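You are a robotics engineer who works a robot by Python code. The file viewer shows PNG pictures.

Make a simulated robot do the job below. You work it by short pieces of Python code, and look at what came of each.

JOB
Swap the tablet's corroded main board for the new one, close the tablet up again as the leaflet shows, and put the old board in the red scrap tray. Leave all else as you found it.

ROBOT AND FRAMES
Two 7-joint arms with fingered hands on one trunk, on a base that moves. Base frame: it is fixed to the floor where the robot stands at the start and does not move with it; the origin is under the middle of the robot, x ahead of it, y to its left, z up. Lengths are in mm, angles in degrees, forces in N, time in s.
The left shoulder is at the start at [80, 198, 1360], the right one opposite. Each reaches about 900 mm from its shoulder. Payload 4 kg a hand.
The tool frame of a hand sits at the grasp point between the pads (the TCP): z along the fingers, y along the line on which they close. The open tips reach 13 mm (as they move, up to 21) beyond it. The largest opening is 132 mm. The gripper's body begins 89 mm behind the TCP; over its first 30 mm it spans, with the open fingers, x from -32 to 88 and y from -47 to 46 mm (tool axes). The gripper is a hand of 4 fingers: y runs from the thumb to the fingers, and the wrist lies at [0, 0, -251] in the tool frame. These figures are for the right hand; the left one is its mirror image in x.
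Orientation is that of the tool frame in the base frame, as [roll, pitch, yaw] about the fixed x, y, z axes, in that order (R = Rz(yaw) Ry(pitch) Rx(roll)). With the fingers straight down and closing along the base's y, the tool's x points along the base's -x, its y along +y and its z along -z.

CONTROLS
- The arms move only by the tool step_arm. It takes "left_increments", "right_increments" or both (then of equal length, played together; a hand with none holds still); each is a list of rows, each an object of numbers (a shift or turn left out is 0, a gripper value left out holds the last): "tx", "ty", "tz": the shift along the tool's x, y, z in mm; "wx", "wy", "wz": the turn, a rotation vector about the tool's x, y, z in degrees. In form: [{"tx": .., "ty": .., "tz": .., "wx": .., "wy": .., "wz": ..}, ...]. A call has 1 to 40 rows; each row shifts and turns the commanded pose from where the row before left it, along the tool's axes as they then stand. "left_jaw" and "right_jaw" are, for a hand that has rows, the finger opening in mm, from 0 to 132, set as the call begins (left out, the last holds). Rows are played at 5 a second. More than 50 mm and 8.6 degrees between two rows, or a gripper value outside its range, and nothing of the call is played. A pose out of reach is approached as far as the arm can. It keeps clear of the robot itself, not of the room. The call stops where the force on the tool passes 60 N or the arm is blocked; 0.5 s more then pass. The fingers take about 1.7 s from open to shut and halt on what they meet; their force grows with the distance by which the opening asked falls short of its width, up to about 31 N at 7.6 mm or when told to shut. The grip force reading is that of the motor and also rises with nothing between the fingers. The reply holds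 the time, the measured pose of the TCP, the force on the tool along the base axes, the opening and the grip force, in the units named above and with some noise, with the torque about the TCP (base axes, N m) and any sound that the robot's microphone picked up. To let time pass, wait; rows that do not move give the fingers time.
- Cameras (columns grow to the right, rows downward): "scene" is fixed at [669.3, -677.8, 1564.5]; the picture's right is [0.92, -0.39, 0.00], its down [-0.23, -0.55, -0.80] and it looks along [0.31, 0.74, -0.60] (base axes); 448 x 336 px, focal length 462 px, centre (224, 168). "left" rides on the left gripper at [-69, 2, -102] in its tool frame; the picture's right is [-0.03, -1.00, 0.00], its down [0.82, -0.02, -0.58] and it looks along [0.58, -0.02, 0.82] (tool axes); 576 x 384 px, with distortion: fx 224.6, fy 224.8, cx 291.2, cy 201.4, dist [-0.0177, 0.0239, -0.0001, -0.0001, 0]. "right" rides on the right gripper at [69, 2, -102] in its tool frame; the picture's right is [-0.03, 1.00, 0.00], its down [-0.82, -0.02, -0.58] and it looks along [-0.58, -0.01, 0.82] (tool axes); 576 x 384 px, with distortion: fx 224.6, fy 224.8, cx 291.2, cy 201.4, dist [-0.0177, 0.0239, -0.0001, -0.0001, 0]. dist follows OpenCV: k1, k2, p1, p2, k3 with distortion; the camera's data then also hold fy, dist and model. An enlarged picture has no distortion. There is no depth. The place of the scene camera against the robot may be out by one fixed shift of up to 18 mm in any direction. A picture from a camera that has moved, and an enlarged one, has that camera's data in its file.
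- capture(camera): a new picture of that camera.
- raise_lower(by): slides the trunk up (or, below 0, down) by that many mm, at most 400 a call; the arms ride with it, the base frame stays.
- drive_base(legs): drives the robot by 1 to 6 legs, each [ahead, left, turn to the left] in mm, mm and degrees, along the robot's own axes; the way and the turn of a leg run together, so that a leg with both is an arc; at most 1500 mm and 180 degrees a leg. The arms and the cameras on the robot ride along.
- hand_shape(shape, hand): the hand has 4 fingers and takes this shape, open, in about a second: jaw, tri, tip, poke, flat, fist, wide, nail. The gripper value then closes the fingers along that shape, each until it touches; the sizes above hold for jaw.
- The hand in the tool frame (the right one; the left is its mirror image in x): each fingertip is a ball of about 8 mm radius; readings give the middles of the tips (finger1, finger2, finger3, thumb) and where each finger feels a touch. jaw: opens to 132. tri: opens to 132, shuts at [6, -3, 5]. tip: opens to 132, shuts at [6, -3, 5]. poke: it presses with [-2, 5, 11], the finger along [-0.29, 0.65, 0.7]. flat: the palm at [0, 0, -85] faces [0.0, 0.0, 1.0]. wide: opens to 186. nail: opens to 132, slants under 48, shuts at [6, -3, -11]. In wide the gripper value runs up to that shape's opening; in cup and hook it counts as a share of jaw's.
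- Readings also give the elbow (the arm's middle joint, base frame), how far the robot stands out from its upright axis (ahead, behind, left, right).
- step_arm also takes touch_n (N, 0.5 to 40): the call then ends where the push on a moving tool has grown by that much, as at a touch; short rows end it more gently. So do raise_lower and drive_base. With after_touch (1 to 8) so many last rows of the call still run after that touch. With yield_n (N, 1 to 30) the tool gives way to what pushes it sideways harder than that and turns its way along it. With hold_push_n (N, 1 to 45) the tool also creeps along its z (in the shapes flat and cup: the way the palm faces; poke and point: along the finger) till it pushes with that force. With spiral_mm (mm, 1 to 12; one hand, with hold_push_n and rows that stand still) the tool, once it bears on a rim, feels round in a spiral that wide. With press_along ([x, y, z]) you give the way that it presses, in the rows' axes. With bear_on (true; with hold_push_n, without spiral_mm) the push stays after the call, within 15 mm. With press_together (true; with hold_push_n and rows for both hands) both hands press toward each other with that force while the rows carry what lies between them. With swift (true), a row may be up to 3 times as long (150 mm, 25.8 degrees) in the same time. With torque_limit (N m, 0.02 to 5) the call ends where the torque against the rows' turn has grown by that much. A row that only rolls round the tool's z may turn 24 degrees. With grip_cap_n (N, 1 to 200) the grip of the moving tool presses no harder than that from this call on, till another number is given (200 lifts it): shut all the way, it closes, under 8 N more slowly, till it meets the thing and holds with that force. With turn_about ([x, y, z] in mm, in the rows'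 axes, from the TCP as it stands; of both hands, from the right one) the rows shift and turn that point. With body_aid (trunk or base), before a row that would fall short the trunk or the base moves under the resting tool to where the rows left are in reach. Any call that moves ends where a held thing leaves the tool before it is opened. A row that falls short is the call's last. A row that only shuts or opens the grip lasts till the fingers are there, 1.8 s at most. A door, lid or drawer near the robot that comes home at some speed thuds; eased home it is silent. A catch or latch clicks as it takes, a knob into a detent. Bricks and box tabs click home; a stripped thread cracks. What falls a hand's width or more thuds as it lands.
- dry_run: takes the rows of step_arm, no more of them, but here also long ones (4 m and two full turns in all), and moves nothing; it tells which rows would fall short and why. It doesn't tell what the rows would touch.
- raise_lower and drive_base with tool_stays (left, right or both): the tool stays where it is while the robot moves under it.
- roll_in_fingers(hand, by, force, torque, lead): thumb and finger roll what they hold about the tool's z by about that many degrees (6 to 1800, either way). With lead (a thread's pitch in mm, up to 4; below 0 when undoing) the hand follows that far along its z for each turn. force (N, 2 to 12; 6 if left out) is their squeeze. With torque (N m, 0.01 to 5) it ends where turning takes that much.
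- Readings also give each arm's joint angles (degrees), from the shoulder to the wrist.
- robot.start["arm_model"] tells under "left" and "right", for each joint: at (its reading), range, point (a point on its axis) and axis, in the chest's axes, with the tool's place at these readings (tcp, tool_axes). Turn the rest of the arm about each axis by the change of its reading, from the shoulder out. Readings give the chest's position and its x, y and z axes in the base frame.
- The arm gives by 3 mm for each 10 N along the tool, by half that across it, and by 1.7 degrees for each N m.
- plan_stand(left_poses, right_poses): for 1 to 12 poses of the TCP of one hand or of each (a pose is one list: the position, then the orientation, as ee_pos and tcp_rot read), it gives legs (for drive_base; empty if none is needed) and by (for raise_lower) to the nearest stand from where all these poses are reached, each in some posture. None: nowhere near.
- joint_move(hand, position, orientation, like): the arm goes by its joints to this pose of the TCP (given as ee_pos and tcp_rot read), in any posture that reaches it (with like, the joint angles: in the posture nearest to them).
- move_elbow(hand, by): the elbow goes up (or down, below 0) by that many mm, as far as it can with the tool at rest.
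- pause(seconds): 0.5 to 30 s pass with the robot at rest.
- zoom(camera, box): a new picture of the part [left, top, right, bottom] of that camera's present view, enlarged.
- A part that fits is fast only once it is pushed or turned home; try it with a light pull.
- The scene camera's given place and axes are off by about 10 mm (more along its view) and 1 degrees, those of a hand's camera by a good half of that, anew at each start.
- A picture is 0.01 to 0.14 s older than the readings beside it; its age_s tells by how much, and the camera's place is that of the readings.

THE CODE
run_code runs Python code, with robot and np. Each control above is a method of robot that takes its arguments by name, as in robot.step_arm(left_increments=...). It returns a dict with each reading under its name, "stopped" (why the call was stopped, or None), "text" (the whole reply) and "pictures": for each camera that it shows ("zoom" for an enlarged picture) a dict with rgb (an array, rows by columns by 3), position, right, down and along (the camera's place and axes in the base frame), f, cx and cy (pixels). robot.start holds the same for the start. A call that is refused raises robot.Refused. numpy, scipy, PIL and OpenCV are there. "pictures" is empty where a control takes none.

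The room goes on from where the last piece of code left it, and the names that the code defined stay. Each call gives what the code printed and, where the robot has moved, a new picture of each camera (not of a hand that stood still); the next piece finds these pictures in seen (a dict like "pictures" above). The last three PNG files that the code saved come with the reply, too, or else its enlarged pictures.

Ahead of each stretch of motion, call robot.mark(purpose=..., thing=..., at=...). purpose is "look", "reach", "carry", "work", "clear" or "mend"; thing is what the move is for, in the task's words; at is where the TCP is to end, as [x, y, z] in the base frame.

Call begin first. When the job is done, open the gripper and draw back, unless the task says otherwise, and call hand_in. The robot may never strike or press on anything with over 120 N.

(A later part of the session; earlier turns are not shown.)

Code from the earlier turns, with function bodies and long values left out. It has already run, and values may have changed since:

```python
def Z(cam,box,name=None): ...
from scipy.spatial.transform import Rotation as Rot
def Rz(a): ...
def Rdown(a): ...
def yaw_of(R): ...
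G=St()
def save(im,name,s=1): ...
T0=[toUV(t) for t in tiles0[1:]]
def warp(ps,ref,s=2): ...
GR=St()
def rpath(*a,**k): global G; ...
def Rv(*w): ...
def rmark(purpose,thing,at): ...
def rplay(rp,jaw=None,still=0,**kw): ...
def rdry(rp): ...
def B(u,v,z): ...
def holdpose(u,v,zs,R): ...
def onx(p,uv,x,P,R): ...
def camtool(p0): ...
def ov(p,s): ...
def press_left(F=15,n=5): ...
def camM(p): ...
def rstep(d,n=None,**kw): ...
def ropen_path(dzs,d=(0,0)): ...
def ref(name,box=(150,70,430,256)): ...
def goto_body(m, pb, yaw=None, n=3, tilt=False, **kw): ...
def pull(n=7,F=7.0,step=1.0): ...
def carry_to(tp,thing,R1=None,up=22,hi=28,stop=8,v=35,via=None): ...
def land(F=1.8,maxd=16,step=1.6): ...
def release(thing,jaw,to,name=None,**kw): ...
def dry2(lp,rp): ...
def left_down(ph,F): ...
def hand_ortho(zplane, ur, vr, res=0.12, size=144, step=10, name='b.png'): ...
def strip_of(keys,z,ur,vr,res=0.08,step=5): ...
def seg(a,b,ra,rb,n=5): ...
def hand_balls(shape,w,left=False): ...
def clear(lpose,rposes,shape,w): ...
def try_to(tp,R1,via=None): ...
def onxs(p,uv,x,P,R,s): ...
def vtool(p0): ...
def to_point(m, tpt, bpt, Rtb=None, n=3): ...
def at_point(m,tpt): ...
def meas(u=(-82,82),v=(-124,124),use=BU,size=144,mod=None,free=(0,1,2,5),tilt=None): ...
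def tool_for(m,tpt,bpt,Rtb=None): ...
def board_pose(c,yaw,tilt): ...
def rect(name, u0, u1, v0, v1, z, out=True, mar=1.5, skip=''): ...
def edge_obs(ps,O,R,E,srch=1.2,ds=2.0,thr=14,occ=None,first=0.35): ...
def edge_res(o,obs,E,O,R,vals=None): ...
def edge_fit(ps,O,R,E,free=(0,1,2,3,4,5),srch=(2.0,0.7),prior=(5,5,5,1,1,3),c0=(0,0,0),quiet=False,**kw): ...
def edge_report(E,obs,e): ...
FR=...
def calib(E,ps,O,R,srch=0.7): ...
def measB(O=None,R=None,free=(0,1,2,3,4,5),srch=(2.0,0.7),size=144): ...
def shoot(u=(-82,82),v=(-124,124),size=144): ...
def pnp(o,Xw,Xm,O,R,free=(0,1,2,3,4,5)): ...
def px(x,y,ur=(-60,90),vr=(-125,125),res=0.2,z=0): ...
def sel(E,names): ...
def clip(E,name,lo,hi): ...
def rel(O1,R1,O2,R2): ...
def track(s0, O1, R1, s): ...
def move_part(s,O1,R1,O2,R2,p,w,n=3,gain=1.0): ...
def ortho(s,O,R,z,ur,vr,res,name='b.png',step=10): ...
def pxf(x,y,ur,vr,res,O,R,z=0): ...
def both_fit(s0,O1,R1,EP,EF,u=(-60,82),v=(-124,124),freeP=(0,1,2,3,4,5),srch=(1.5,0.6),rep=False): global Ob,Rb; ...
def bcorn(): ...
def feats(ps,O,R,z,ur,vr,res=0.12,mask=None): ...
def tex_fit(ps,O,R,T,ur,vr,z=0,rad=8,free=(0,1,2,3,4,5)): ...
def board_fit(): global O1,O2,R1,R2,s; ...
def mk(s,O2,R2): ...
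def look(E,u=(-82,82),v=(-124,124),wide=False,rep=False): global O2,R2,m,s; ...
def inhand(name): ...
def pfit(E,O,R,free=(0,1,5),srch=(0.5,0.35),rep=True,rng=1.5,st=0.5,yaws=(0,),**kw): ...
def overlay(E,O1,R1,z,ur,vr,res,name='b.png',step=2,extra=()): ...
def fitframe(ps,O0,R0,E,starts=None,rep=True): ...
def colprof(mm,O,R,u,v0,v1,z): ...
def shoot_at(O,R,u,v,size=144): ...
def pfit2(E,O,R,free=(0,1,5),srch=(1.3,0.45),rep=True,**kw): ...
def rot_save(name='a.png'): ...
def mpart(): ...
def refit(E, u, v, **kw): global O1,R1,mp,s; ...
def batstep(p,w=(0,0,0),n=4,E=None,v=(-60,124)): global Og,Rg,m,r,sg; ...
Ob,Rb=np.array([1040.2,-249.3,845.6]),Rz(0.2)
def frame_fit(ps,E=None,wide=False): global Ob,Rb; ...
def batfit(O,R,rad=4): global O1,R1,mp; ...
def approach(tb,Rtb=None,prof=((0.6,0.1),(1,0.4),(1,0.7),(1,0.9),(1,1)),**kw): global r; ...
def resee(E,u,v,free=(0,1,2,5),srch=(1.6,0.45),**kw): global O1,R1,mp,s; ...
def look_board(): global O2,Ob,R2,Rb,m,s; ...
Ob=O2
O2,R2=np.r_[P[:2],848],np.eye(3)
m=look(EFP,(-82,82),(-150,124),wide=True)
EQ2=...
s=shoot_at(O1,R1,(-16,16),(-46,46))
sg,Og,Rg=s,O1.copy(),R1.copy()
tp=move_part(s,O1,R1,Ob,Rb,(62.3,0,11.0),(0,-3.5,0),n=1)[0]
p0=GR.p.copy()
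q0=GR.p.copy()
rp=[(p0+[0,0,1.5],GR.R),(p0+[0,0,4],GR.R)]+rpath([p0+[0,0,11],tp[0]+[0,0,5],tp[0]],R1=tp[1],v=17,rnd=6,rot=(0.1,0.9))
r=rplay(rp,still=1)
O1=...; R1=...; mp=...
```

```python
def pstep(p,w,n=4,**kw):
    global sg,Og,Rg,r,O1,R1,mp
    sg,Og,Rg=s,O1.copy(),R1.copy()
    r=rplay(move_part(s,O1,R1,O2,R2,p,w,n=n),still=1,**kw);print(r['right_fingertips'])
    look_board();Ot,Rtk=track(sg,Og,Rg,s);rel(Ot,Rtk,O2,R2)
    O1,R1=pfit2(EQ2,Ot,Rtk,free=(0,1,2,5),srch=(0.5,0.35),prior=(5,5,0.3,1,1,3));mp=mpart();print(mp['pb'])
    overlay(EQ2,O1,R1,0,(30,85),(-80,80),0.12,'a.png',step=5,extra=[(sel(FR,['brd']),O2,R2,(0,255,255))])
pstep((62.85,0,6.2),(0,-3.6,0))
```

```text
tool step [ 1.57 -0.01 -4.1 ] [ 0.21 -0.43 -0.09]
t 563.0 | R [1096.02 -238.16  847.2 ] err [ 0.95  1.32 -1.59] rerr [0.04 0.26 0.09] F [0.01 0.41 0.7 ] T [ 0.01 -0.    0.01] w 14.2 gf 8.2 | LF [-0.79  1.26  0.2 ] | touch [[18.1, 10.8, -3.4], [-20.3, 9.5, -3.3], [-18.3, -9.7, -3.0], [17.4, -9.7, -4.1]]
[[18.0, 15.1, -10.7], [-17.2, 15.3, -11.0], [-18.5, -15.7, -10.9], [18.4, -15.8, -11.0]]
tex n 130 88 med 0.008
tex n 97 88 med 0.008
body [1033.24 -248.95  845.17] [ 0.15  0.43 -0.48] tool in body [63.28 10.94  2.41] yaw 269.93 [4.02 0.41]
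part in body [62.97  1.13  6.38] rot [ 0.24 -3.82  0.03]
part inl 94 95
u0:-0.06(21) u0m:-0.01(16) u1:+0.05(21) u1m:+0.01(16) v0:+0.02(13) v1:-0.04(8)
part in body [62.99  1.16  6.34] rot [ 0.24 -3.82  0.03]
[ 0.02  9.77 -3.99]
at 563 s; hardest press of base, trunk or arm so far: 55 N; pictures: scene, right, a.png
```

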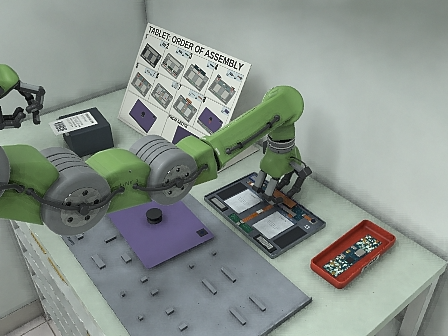

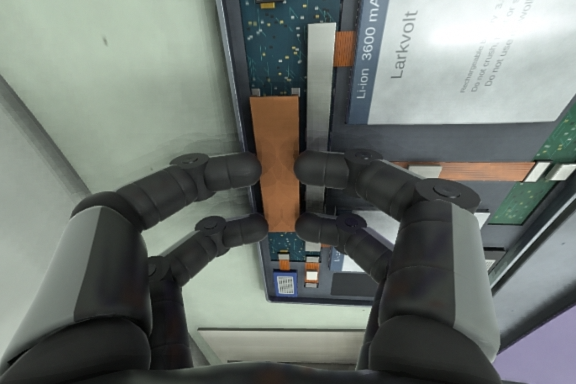

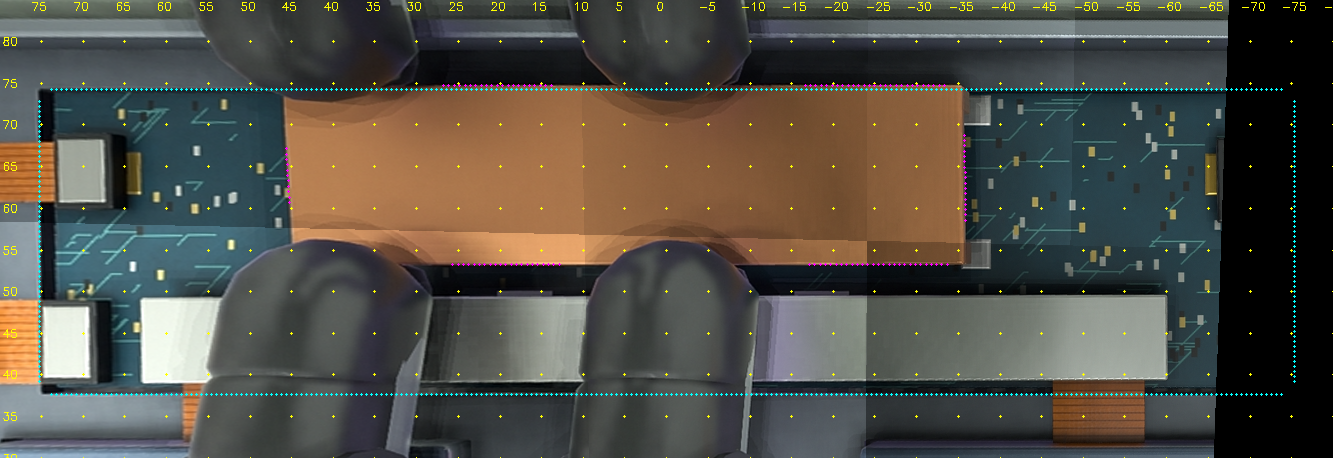

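```python
import inspect
look_board()
O1,R1=pfit2(EQ2,O1,R1,free=(0,1,2,5),srch=(0.5,0.35),prior=(5,5,0.3,1,1,3));mp=mpart();print(mp['pb'])
overlay(EQ2,O1,R1,0,(30,85),(-80,80),0.12,'a.png',step=5,extra=[(sel(FR,['brd']),O2,R2,(0,255,255))])
save(s['full']['rgb'],'b.png',2)
print(EQ2)
print(G.last['text'])
```

```text
tex n 120 83 med 0.008
tex n 101 94 med 0.009
body [1033.24 -248.95  845.01] [ 0.17  0.29 -0.48] tool in body [63.29 10.95  2.42] yaw 269.93 [3.88 0.39]
part inl 87 95
u0:-0.04(21) u0m:+0.01(16) u1:+0.04(21) u1m:-0.00(16) v0:+0.01(13) v1:-0.23(8)
part in body [62.97  1.13  6.58] rot [ 0.22 -3.69  0.04]
[ 0.05  9.8  -4.21]
[('u0', 0, -10, -36, -20, 0, -1), ('u0m', 0, -10, 8, 20, 0, -1), ('u1', 0, 10, -36, -20, 0, 1), ('u1m', 0, 10, 8, 20, 0, 1), ('v0', 1, -38, -5, 5, -0.9, -1), ('v1', 1, 38, -3, 3, 0, 1)]
time_s: 563.0
left_ee_pos: [625.1, 357.0, 1018.0]
left_tcp_rot: [-151.4, -5.9, -84.1]
left_ft_force: [-1.1, 1.0, 0.2]
left_ft_torque: [0.03, 0.0, 0.02]
left_grip_width: 0.0
left_grip_force: 0.0
left_shape: poke
left_fingertips: [[-17.9, 10.9, -32.4], [17.7, 10.8, -32.6], [17.7, -11.3, -32.6], [-0.4, -0.6, 6.0]]
left_joint angles: [3.9, -26.8, 79.1, 88.2, 131.0, 163.2, -94.3]
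left_elbow: [341.7, 211.8, 1028.8]
right_ee_pos: [1119.8, 63.4, 847.2]
right_tcp_rot: [-176.4, 0.5, -75.2]
right_ft_force: [-0.1, 0.4, 0.7]
right_ft_torque: [0.01, 0.0, 0.01]
right_grip_width: 14.2
right_grip_force: 8.2
right_shape: nail
right_fingertips: [[18.0, 15.1, -10.7], [-17.2, 15.3, -11.0], [-18.5, -15.7, -10.9], [18.4, -15.8, -11.0]]
right_touch: [[18.1, 10.8, -3.4], [-20.3, 9.5, -3.3], [-18.3, -9.7, -3.0], [17.4, -9.7, -4.1]]
right_joint angles: [20.5, 47.7, 15.0, 35.6, 141.5, 116.0, -33.8]
right_elbow: [816.8, -48.8, 1090.4]
right joints allow a turn about the tool's z of: [200.0, -140.0]
trunk travel left (down, up): [-660.0, 180.0]
robot x, y, heading: [350.0, -47.7, 40.7]
stands out: [728.0, 275.0, 275.0, 499.0]
chest position: [355.1, -45.9, 1249.9]
chest axes: [[0.7625, 0.647, -0.0026], [-0.647, 0.7625, 0.0007], [0.0024, 0.0012, 1.0]]
hardest press of base, trunk or arm so far: 55 N
stops so far: 3
at 563 s; hardest press of base, trunk or arm so far: 55 N; pictures: a.png, b.png
```

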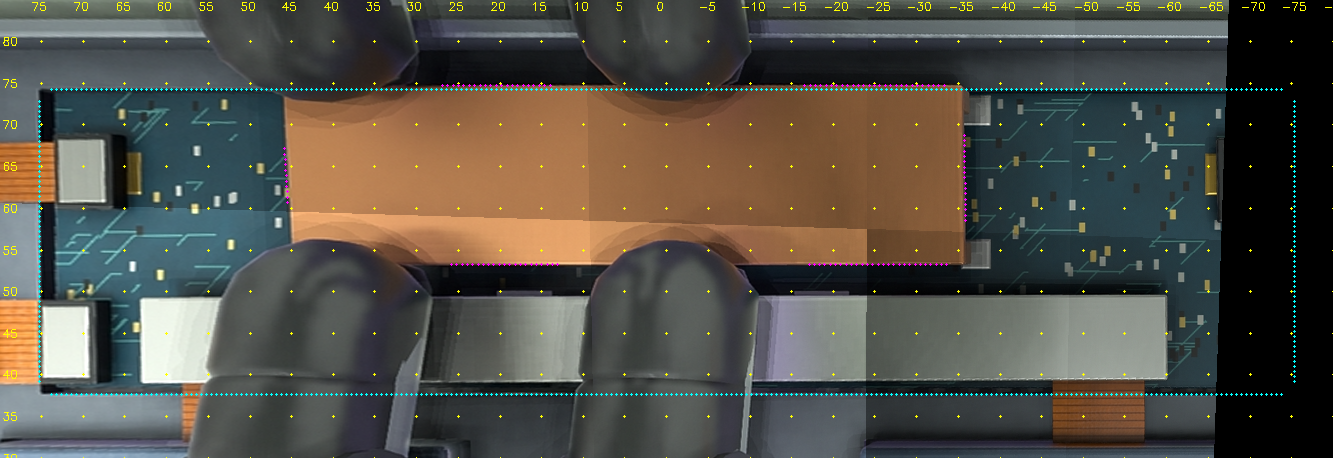

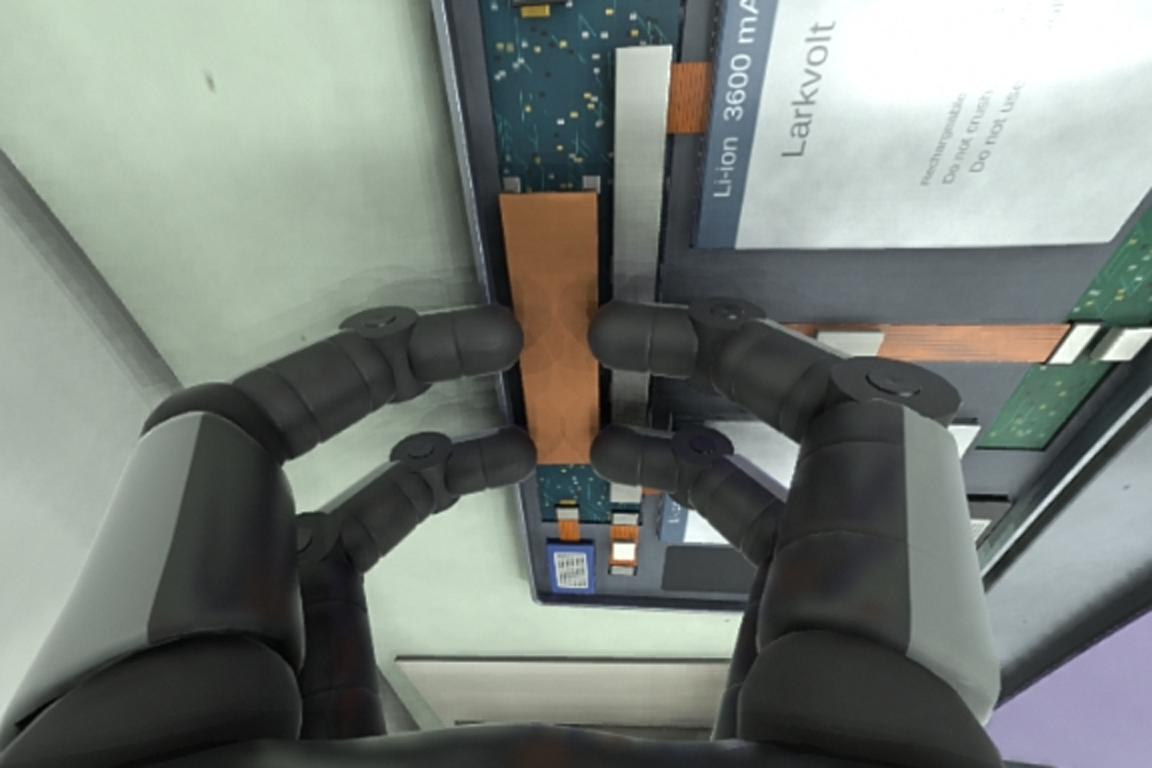

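```python
rmark('carry','copper plate',B(63.2,9.8,1.6))
pstep([62.85,0.0,5.7],[0.0,-3.7,0.0],n=3,touch_n=3)
print(r['right_ft_force'])
```

```text
tool step [-0.13 -1.15 -0.92] [-0.22 -0.01 -0.04]
t 564.0 | R [1096.66 -238.44  846.9 ] err [ 1.72  2.18 -0.97] rerr [ 0.05 -0.13  0.23] F [-0.07  0.12 -0.5 ] T [-0.01  0.01  0.03] w 14.2 gf 7.8 | LF [ 0.36 -0.2  -0.3 ] | touch [[18.1, 10.3, -4.3], [-19.1, 10.0, -3.0], [-18.7, -10.2, -3.1], [17.7, -9.7, -3.9]]
[[18.0, 15.1, -10.7], [-17.2, 15.3, -11.0], [-18.5, -15.7, -10.9], [18.4, -15.8, -11.0]]
tex n 131 101 med 0.008
tex n 113 102 med 0.009
body [1032.65 -249.7   845.76] [-0.01  0.1  -0.55] tool in body [63.22  9.67  2.4 ] yaw 269.96 [4.08 0.12]
part in body [62.89 -0.13  6.6 ] rot [-0.06 -3.88  0.07]
part inl 93 95
u0:-0.05(21) u0m:-0.01(16) u1:+0.05(21) u1m:+0.01(16) v0:+0.04(13) v1:-0.05(8)
part in body [62.94 -0.12  6.42] rot [-0.06 -3.88  0.08]
[ 0.02  9.8  -4.02]
[-0.1, 0.1, -0.5]
at 564 s; hardest press of base, trunk or arm so far: 55 N; pictures: scene, a.png
```

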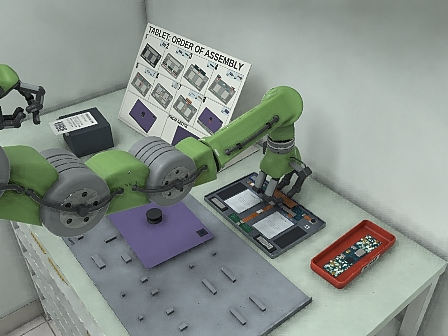

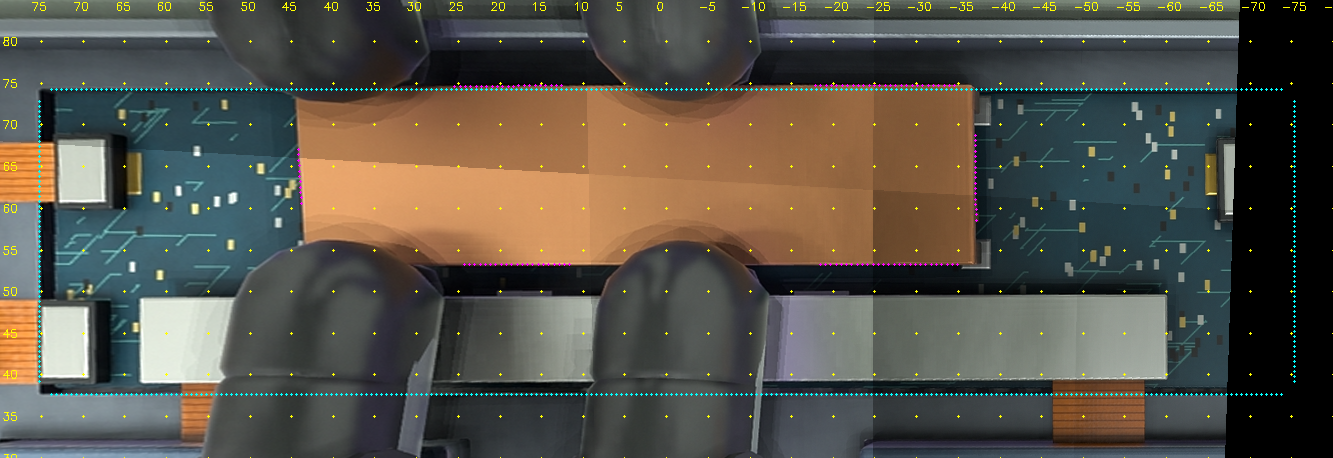

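```python
pstep([62.88,0.0,5.1],[0.0,-3.8,0.0],n=3,touch_n=2.5)
print(r['right_ft_force'],r['right_touch'])
```

```text
tool step [-0.05  0.12 -1.31] [ 0.06  0.08 -0.08]
t 565.0 | R [1096.08 -239.42  845.8 ] err [ 1.19  1.07 -0.76] rerr [-0.01 -0.21  0.41] F [-0.17  0.15  0.3 ] T [-0.01 -0.02  0.04] w 14.2 gf 8.5 | LF [0.71 0.32 0.  ] | touch [[18.1, 10.2, -4.7], [-18.8, 9.8, -3.4], [-17.7, -10.4, -3.2], [16.8, -9.5, -4.1]]
[[18.0, 15.1, -10.7], [-17.2, 15.3, -11.0], [-18.5, -15.7, -10.9], [18.4, -15.8, -11.0]]
tex n 132 93 med 0.011
tex n 115 107 med 0.009
body [1031.97 -248.52  846.3 ] [ 0.08  0.11 -0.49] tool in body [63.21  9.43  0.92] yaw 269.95 [4.06 0.09]
part in body [62.93 -0.36  4.94] rot [-0.09 -3.87  0.08]
part inl 93 95
u0:-0.05(21) u0m:-0.01(16) u1:+0.05(21) u1m:+0.01(16) v0:+0.02(13) v1:-0.05(8)
part in body [62.93 -0.35  4.96] rot [-0.09 -3.87  0.07]
[ 0.02  9.79 -4.04]
[-0.2, 0.1, 0.3] [[18.1, 10.2, -4.7], [-18.8, 9.8, -3.4], [-17.7, -10.4, -3.2], [16.8, -9.5, -4.1]]
at 565 s; hardest press of base, trunk or arm so far: 55 N; pictures: scene, a.png
```

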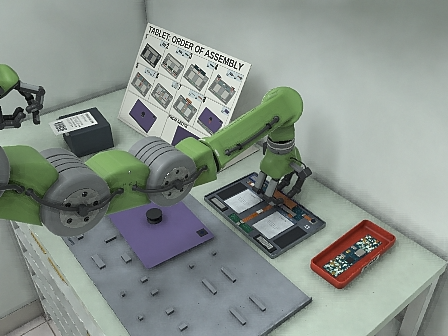

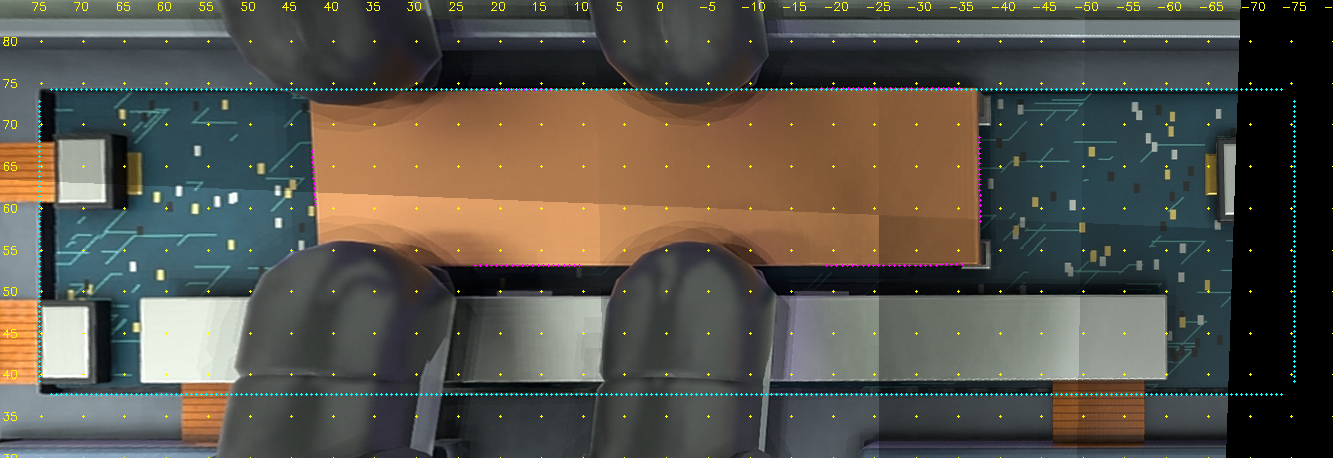

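```python
pstep([62.9,0.0,4.1],[0.0,-3.8,0.0],n=2,touch_n=2.0)
print(r['right_ft_force'],r['right_touch'])
```

```text
tool step [-0.02  0.36 -0.85] [ 0.09  0.07 -0.07]
t 565.8 | R [1096.57 -239.14  845.7 ] err [ 1.71  0.99 -0.01] rerr [-0.2  -0.17 -0.02] F [-0.58 -0.98  0.3 ] T [ 0.02 -0.01  0.02] w 14.2 gf 7.7 | LF [-0.1   0.75 -0.6 ] | touch [[17.6, 10.5, -4.4], [-18.4, 10.4, -2.9], [-18.0, -10.1, -3.4], [17.6, -9.9, -3.7]]
[[18.0, 15.1, -10.7], [-17.2, 15.3, -11.0], [-18.5, -15.7, -10.9], [18.4, -15.8, -11.0]]
tex n 120 82 med 0.006
tex n 104 94 med 0.008
body [1031.44 -248.38  845.12] [-0.06 -0.01 -0.51] tool in body [63.73  9.74  0.89] yaw 269.48 [3.91 0.11]
part in body [63.38 -0.04  4.93] rot [-0.05 -3.72 -0.4 ]
part inl 95 95
u0:-0.04(21) u0m:-0.01(16) u1:+0.04(21) u1m:+0.01(16) v0:+0.02(13) v1:-0.03(8)
part in body [63.38 -0.03  4.9 ] rot [-0.05 -3.72 -0.37]
[ 0.03  9.78 -4.02]
[-0.3, -1.1, 0.3] [[17.6, 10.5, -4.4], [-18.4, 10.4, -2.9], [-18.0, -10.1, -3.4], [17.6, -9.9, -3.7]]
at 566 s; hardest press of base, trunk or arm so far: 55 N; pictures: scene, a.png
```

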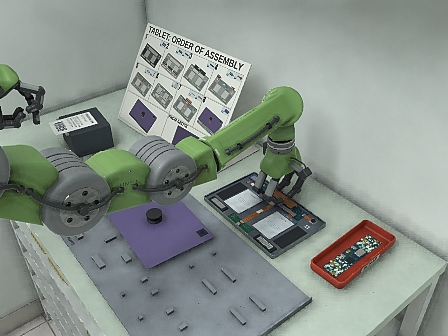

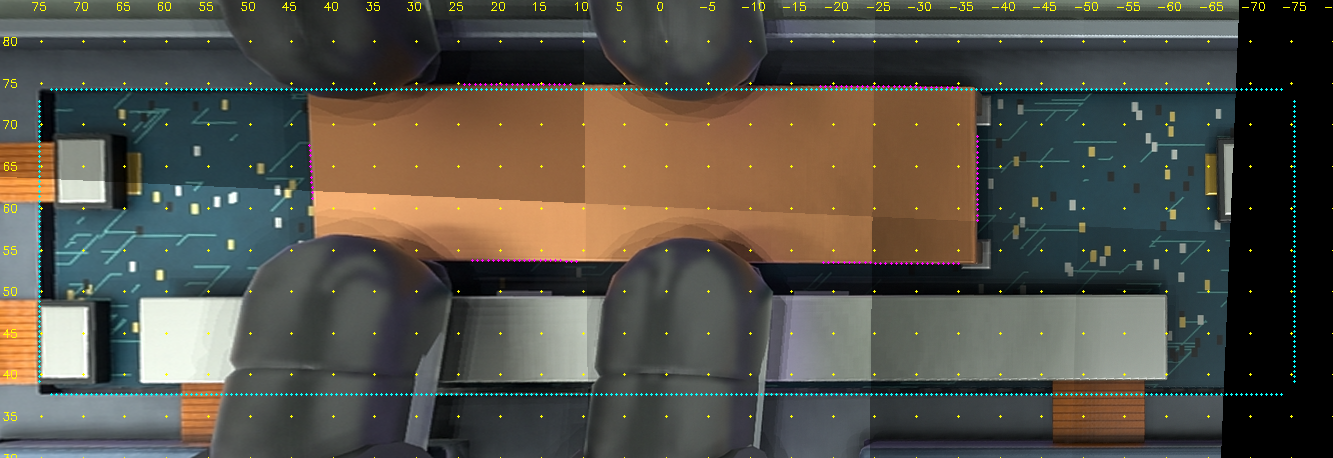

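```python
pstep([62.9,0.0,4.1],[0.0,-3.75,0.0],n=2,touch_n=2.0)
print(r['right_ft_force'],r['right_touch'])
```

```text
tool step [-0.54  0.04 -0.8 ] [ 0.03 -0.03  0.37]
t 566.6 | R [1096.42 -239.31  845.9 ] err [2.1  0.79 0.98] rerr [-0.03 -0.04  0.11] F [-0.42 -0.4   2.8 ] T [ 0.05  0.02 -0.03] w 14.2 gf 8.1 | LF [ 0.71  0.32 -0.6 ] | touch [[18.5, 9.7, -4.1], [-18.9, 11.0, -3.2], [-17.7, -10.8, -2.4], [17.5, -10.5, -3.9]]
[[18.0, 15.1, -10.7], [-17.2, 15.3, -11.0], [-18.5, -15.7, -10.9], [18.4, -15.8, -11.0]]
tex n 139 91 med 0.011
tex n 118 102 med 0.012
body [1033.6  -250.15  846.12] [ 0.1  -0.17 -0.49] tool in body [63.36 10.16  0.64] yaw 269.98 [3.75 0.2 ]
part in body [63.1   0.38  4.64] rot [ 0.03 -3.55  0.12]
part inl 93 95
u0:-0.04(21) u0m:-0.00(16) u1:+0.03(21) u1m:+0.01(16) v0:+0.02(13) v1:-0.03(8)
part in body [63.13  0.36  4.74] rot [ 0.03 -3.55  0.07]
[-0.02  9.8  -4.1 ]
[-0.3, -0.5, 2.8] [[18.5, 9.7, -4.1], [-18.9, 11.0, -3.2], [-17.7, -10.8, -2.4], [17.5, -10.5, -3.9]]
at 567 s; hardest press of base, trunk or arm so far: 55 N; pictures: scene, a.png
```

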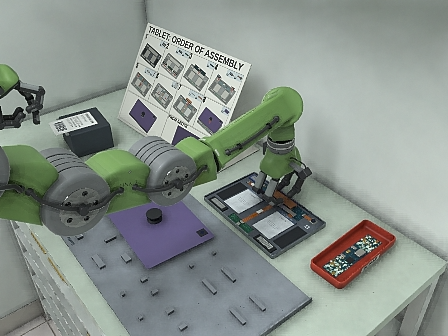

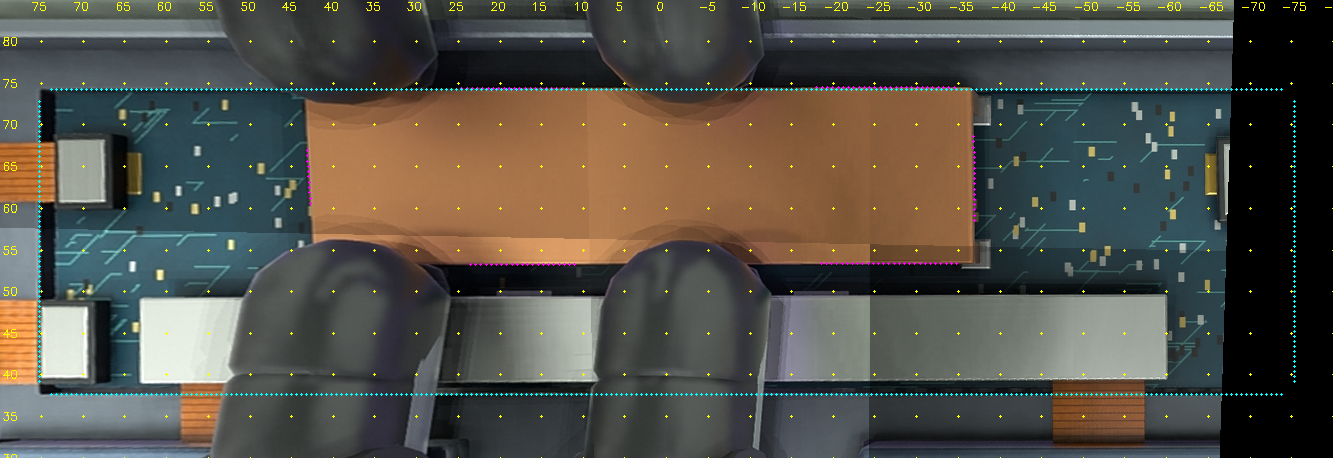

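```python
rmark('clear','copper plate',B(63.3,10,2))
r=rplay([(GR.p+[0,0,0.7],GR.R)],jaw=19,still=2)
print(r['right_fingertips'],r.get('right_touch'))
look_board()
O1,R1=pfit(EQ2,O2+R2@[63.0,0.3,3.6],R2,free=(0,1,2,5),rng=1.0,prior=(5,5,1.0,1,1,3))
overlay(EQ2,O1,R1,0,(30,85),(-80,80),0.12,'a.png',step=5,extra=[(sel(FR,['brd']),O2,R2,(0,255,255))])
print([l for l in r['text'].split('\n') if 'heard' in l])
```

```text
t 568.0 | R [1096.44 -239.63  845.9 ] err [2.12 0.48 0.28] rerr [-0.13 -0.04  0.11] F [0.01 0.22 1.04] T [-0.01 -0.02  0.  ] w 18.6 gf 0.1 | LF [-0.07 -0.1  -0.19] | touch None
[[18.1, 16.7, -11.4], [-18.7, 17.0, -11.2], [-18.4, -17.1, -10.6], [17.6, -17.4, -11.0]] None
tex n 134 91 med 0.008
tex n 118 100 med 0.012
body [1033.49 -250.1   846.28] [ 0.08 -0.05 -0.48] tool in body [63.34  9.88  0.64] yaw 269.97 [3.82 0.16]
part inl [np.int64(83), np.int64(83), np.int64(83), np.int64(83), np.int64(77), np.int64(73), np.int64(72), np.int64(58)] of 95
u0:-0.01(21) u0m:-0.02(16) u1:+0.01(21) u1m:+0.16(16) v0:+0.01(13) v1:-0.01(8)
part in body [63.13  0.28  3.18] rot [0.  0.  0.1]
[]
at 568 s; hardest press of base, trunk or arm so far: 55 N; pictures: scene, right, a.png
```

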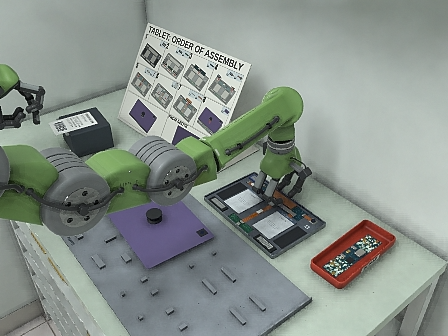

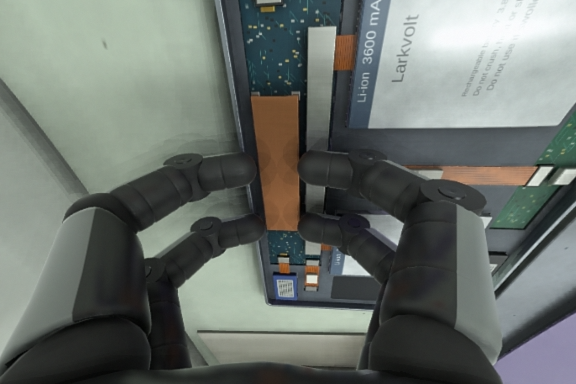

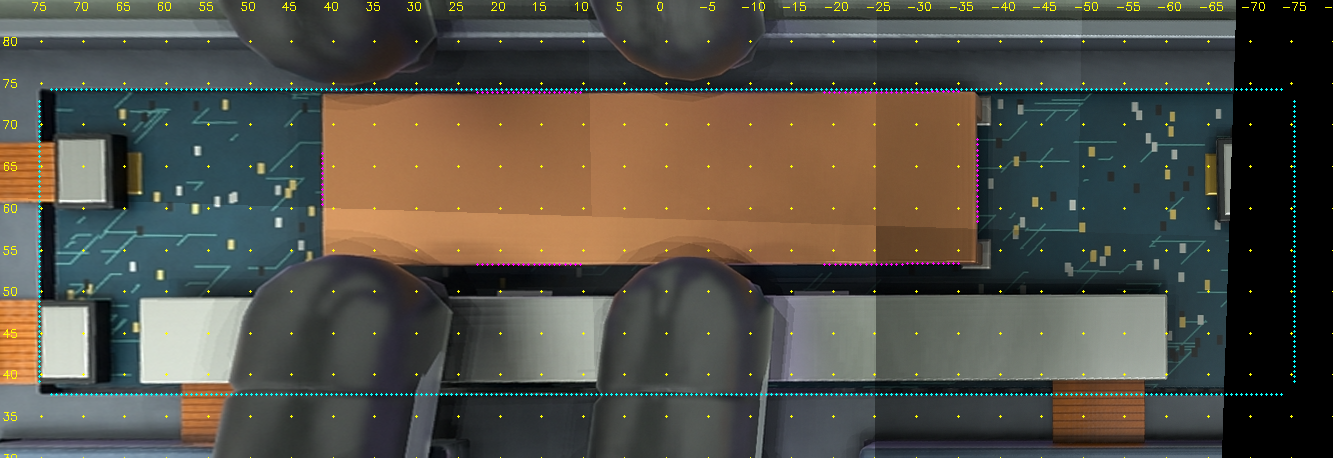

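```python
rmark('work','copper plate',B(63,0,0))
Rtb=Rdown(270) if False else None
print(m['Rb'])
Rl=Rv(0,0,0)
# level tool, yaw kept
zt=m['Rb'][:,2]; ax=np.cross(zt,[0,0,-1.0]); Rtb=Rot.from_rotvec(ax/np.linalg.norm(ax)*np.arcsin(np.linalg.norm(ax))*0.85).as_matrix()@m['Rb']
print(Rtb)
r=rplay([(GR.p+[0,0,3],GR.R),(GR.p+[0,0,6],GR.R)])
m2=dict(m);m2['pb']=m['pb']+[0,0,5.5]
rp=to_point(m2,[0,0,0],[63.0,0.3,5.0],Rtb,n=3)
r=rplay(rp,jaw=0,still=1)
print(r['right_fingertips'])
look_board()
save(s['full']['rgb'],'b.png',2)
```

```text
[[-0.   -1.    0.07]
 [-1.    0.    0.  ]
 [-0.   -0.07 -1.  ]]
[[-0.   -1.    0.01]
 [-1.    0.    0.  ]
 [-0.   -0.01 -1.  ]]
t 568.9 | R [1093.96 -240.7   851.4 ] err [-0.36 -0.6  -0.22] rerr [-0.23 -0.14  0.11] F [-0.19  0.05  0.4 ] T [-0.02 -0.01  0.05] w 19.0 gf 0.0 | LF [0.22 0.04 0.8 ] | touch None
t 570.2 | R [1093.79 -250.31  849.  ] err [-0.11 -0.63 -1.47] rerr [-0.08  0.11  0.23] F [ 0.74 -0.31 -0.3 ] T [0.03 0.01 0.  ] w 0.2 gf 7.7 | LF [-0.28  0.49 -0.4 ] | touch None
[[17.9, 6.3, -9.7], [-18.1, 7.0, -9.5], [-18.3, -7.6, -9.7], [18.6, -8.5, -10.9]]
tex n 140 105 med 0.008
tex n 137 124 med 0.008
body [1033.86 -250.21  845.55] [ 0.03 -0.14 -0.5 ] tool in body [61.27 -0.56  4.1 ] yaw 270.02 [0.22 0.13]
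at 570 s; hardest press of base, trunk or arm so far: 55 N; pictures: scene, right, b.png
```

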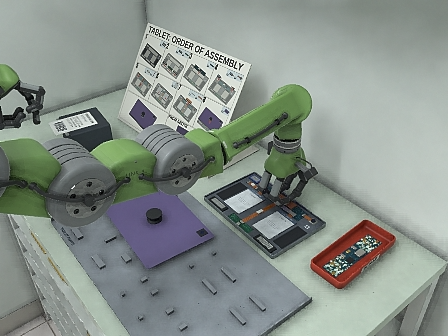

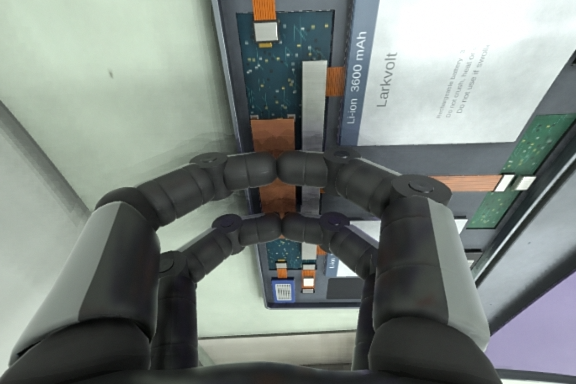

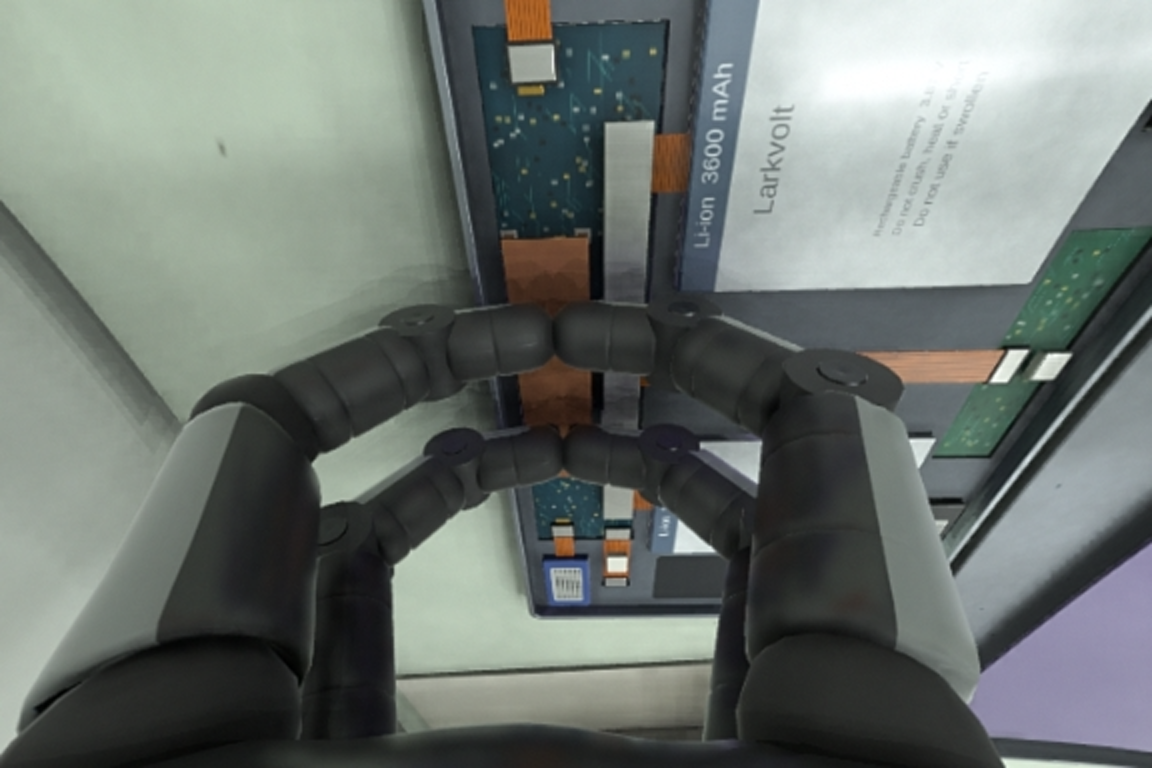

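```python
p0=GR.p.copy()
rp=[(p0+[1.4,0.4,-0.5],GR.R),(p0+[1.5,0.5,-2.0],GR.R),(p0+[1.5,0.5,-3.5],GR.R),(p0+[1.5,0.5,-5],GR.R),(p0+[1.5,0.5,-6.2],GR.R),(p0+[1.5,0.5,-7.2],GR.R)]
r=rplay(rp,still=1,touch_n=11)
print([l for l in r['text'].split('\n') if 'heard' in l or 'stopped' in l], r['stopped'])
look_board()
```

```text
t 571.7 | R [1097.35 -248.7   844.8 ] err [1.95 0.48 1.53] rerr [0.12 0.01 0.03] F [-2.1  -0.46  3.4 ] T [ 0.1  -0.01  0.03] w 0.2 gf 8.6 | LF [ 0.25 -0.59 -0.5 ] | touch None
   ! heard: snap
['heard: snap'] None
tex n 163 95 med 0.009
tex n 112 96 med 0.009
body [1033.24 -250.28  845.93] [ 0.06 -0.21 -0.44] tool in body [65.08  0.44 -0.04] yaw 270.04 [0.31 0.19]
at 572 s; hardest press of base, trunk or arm so far: 55 N; pictures: scene, right, 2823_zoom.png, 2824_zoom.png, 2825_zoom.png
```

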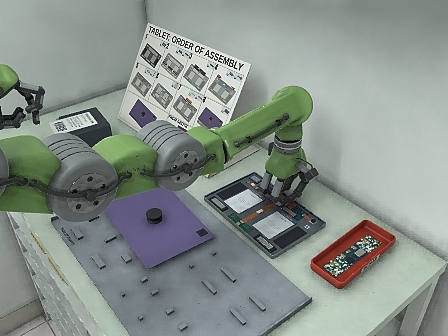

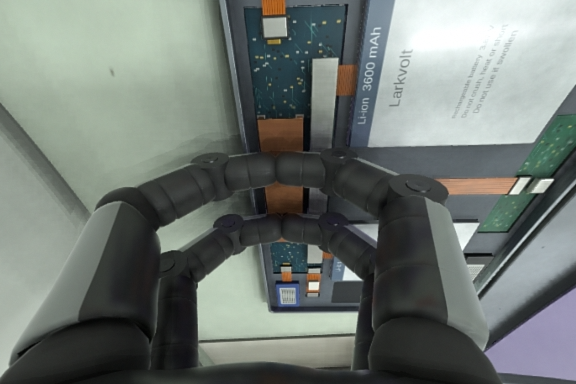

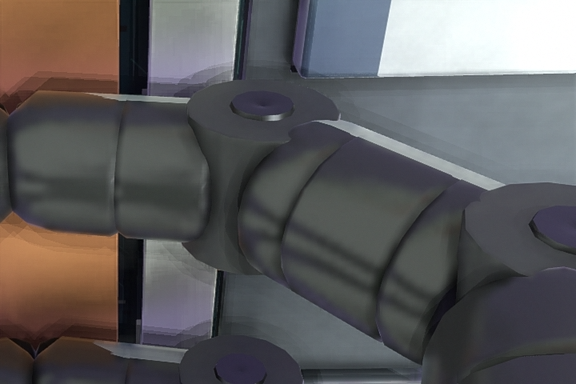

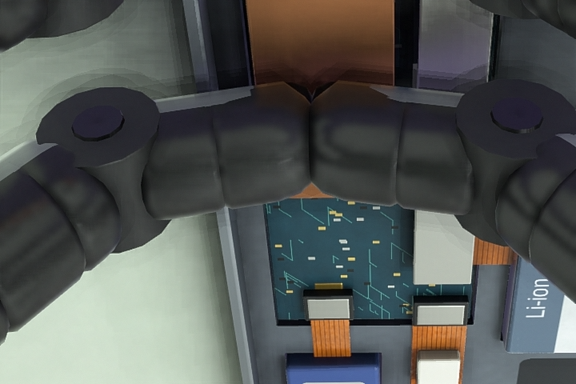

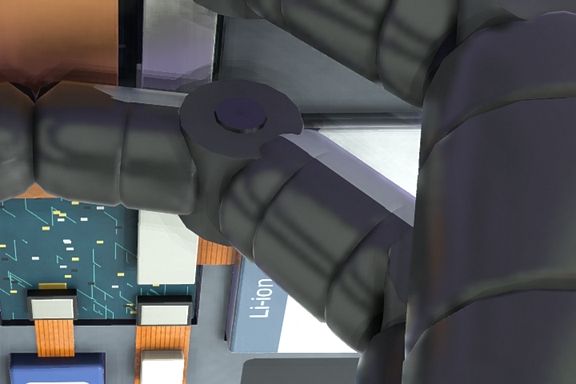

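```python
p=Z('scene',[118,15,258,150]);save(p,'a.png',2)
p=Z('scene',[50,170,320,336]);save(p,'b.png',2)
import os
print([f for f in os.listdir('.') if not f[0].isdigit()][:100])
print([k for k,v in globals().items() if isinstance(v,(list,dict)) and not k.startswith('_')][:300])
```

```text
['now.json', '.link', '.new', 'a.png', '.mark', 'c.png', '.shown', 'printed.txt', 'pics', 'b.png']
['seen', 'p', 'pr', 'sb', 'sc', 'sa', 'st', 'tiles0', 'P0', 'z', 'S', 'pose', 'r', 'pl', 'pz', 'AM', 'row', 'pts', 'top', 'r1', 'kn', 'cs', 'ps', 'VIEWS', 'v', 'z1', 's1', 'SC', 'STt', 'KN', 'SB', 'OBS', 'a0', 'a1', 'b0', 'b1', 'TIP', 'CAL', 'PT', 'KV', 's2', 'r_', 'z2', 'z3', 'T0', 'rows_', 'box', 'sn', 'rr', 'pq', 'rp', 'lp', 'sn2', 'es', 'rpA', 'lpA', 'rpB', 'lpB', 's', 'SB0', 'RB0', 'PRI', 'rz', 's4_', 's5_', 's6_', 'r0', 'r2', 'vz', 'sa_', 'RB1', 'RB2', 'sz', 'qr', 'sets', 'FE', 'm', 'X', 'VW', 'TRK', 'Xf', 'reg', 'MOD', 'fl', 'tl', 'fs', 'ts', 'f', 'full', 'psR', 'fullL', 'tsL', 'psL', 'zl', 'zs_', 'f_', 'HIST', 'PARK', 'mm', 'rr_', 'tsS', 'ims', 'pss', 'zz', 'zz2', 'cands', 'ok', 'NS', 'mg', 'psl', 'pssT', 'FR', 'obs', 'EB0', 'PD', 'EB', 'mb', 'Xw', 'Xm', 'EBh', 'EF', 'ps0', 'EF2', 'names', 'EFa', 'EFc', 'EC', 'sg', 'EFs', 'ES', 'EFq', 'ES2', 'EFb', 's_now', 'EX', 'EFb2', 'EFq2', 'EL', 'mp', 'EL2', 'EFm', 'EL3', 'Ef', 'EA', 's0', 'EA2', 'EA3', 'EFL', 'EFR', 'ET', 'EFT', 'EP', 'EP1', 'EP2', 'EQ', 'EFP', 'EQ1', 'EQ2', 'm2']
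at 572 s; hardest press of base, trunk or arm so far: 55 N; pictures: a.png, b.png
```

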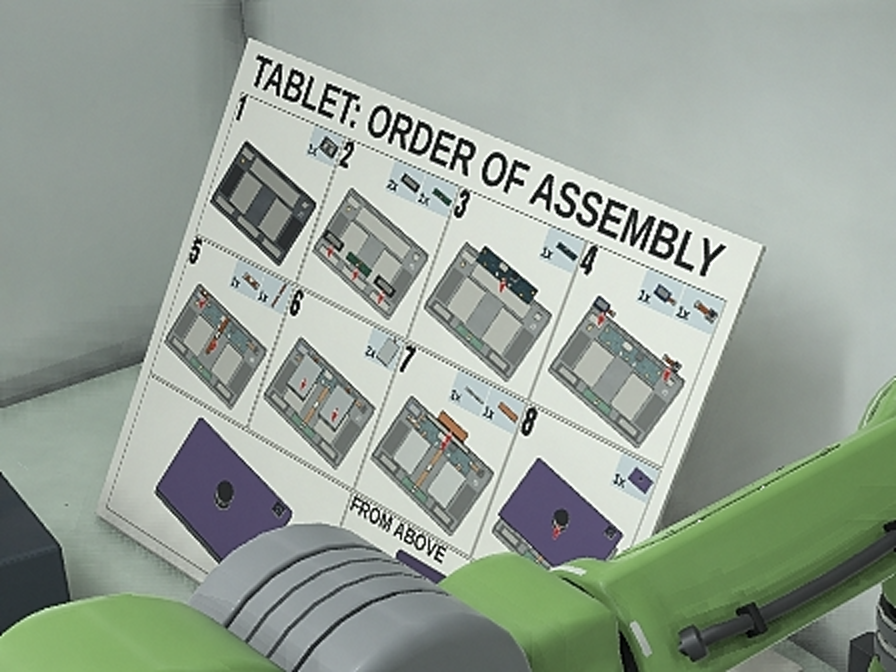

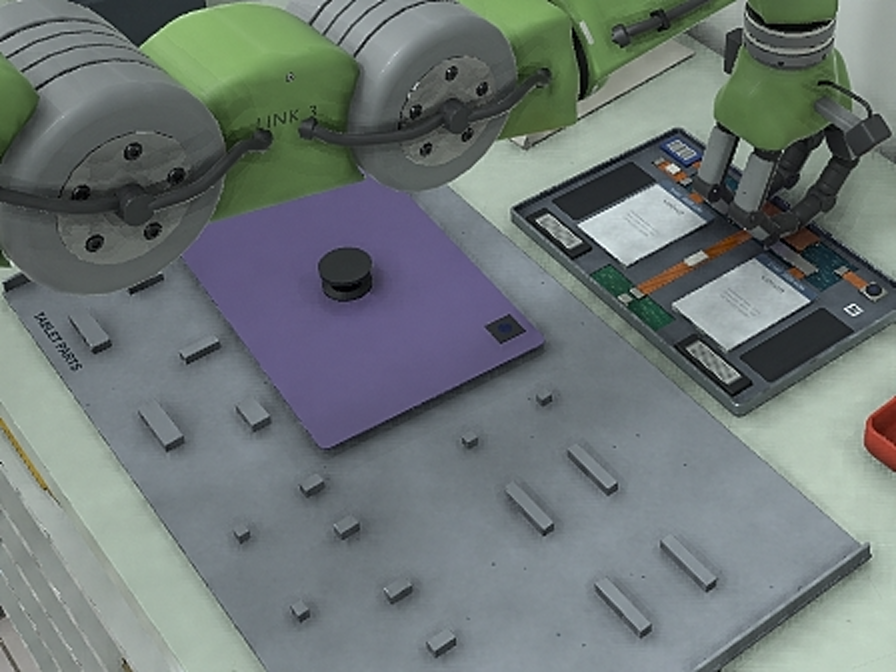

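```python
print(len(T0),T0[0].keys() if isinstance(T0[0],dict) else type(T0[0]))
p=Z('scene',[215,130,375,250])
im=warp(T0,p,1)
save(im if not isinstance(im,tuple) else im[0],'a.png',2)
save(p,'b.png',2)
print(FR)
```

```text
[('batL.u0', 0, -52.3, 25.2, 78.8, 0, -1), ('batL.u1', 0, 32.3, 25.2, 78.8, 0, 1), ('batL.v0', 1, 23.7, -50.8, 30.799999999999997, 0, -1), ('batL.v1', 1, 80.3, -50.8, 30.799999999999997, 0, 1), ('batR.u0', 0, -52.3, -78.8, -25.2, 0, -1), ('batR.u1', 0, 32.3, -78.8, -25.2, 0, 1), ('batR.v0', 1, -80.3, -50.8, 30.799999999999997, 0, -1), ('batR.v1', 1, -23.7, -50.8, 30.799999999999997, 0, 1), ('brd.u0', 0, 37.7, -73.8, 73.8, 0, -1), ('brd.u1', 0, 74.3, -73.8, 73.8, 0, 1), ('brd.v0', 1, -75.3, 39.2, 72.8, 0, -1), ('brd.v1', 1, 75.3, 39.2, 72.8, 0, 1), ('spk.u0', 0, 54.7, 85.2, 114.8, 0, -1), ('spk.u1', 0, 73.3, 85.2, 114.8, 0, 1), ('spk.v0', 1, 83.7, 56.2, 71.8, 0, -1), ('spk.v1', 1, 116.3, 56.2, 71.8, 0, 1), ('cam.u0', 0, 56.7, -103.8, -92.2, 0, -1), ('cam.u1', 0, 71.3, -103.8, -92.2, 0, 1), ('cam.v0', 1, -105.3, 58.2, 69.8, 0, -1), ('cam.v1', 1, -90.7, 58.2, 69.8, 0, 1), ('sfx.u0', 0, 38.4, 99.2, 104.5, 0, -1), ('sfx.u1', 0, 49.6, 99.2, 104.5, 0, 1), ('sfx.v0', 1, 97.7, 39.9, 48.1, 0, -1), ('sfx.v1', 1, 106, 39.9, 48.1, 0, 1), ('padL.u0', 0, -48, 89, 113, 0, -1), ('padL.u1', 0, 28, 89, 113, 0, 1), ('padL.v0', 1, 86, -45, 25, 0, -1), ('padL.v1', 1, 116, -45, 25, 0, 1), ('padR.u0', 0, -48, -113, -89, 0, -1), ('padR.u1', 0, 28, -113, -89, 0, 1), ('padR.v0', 1, -116, -45, 25, 0, -1), ('padR.v1', 1, -86, -45, 25, 0, 1), ('qr.u0', 0, 37.3, -104.0, -97.7, 0, -1), ('qr.u1', 0, 46.6, -104.0, -97.7, 0, 1), ('qr.v0', 1, -105.5, 38.8, 45.1, 0, -1), ('qr.v1', 1, -96.2, 38.8, 45.1, 0, 1), ('sub.u1', 0, -56.7, -33.8, 33.8, 0, 1), ('sub.v0', 1, -35.3, -73.8, -58.2,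 0, -1), ('sub.v1', 1, 35.3, -73.8, -58.2, 0, 1)]
at 572 s; hardest press of base, trunk or arm so far: 55 N; pictures: a.png, b.png
```

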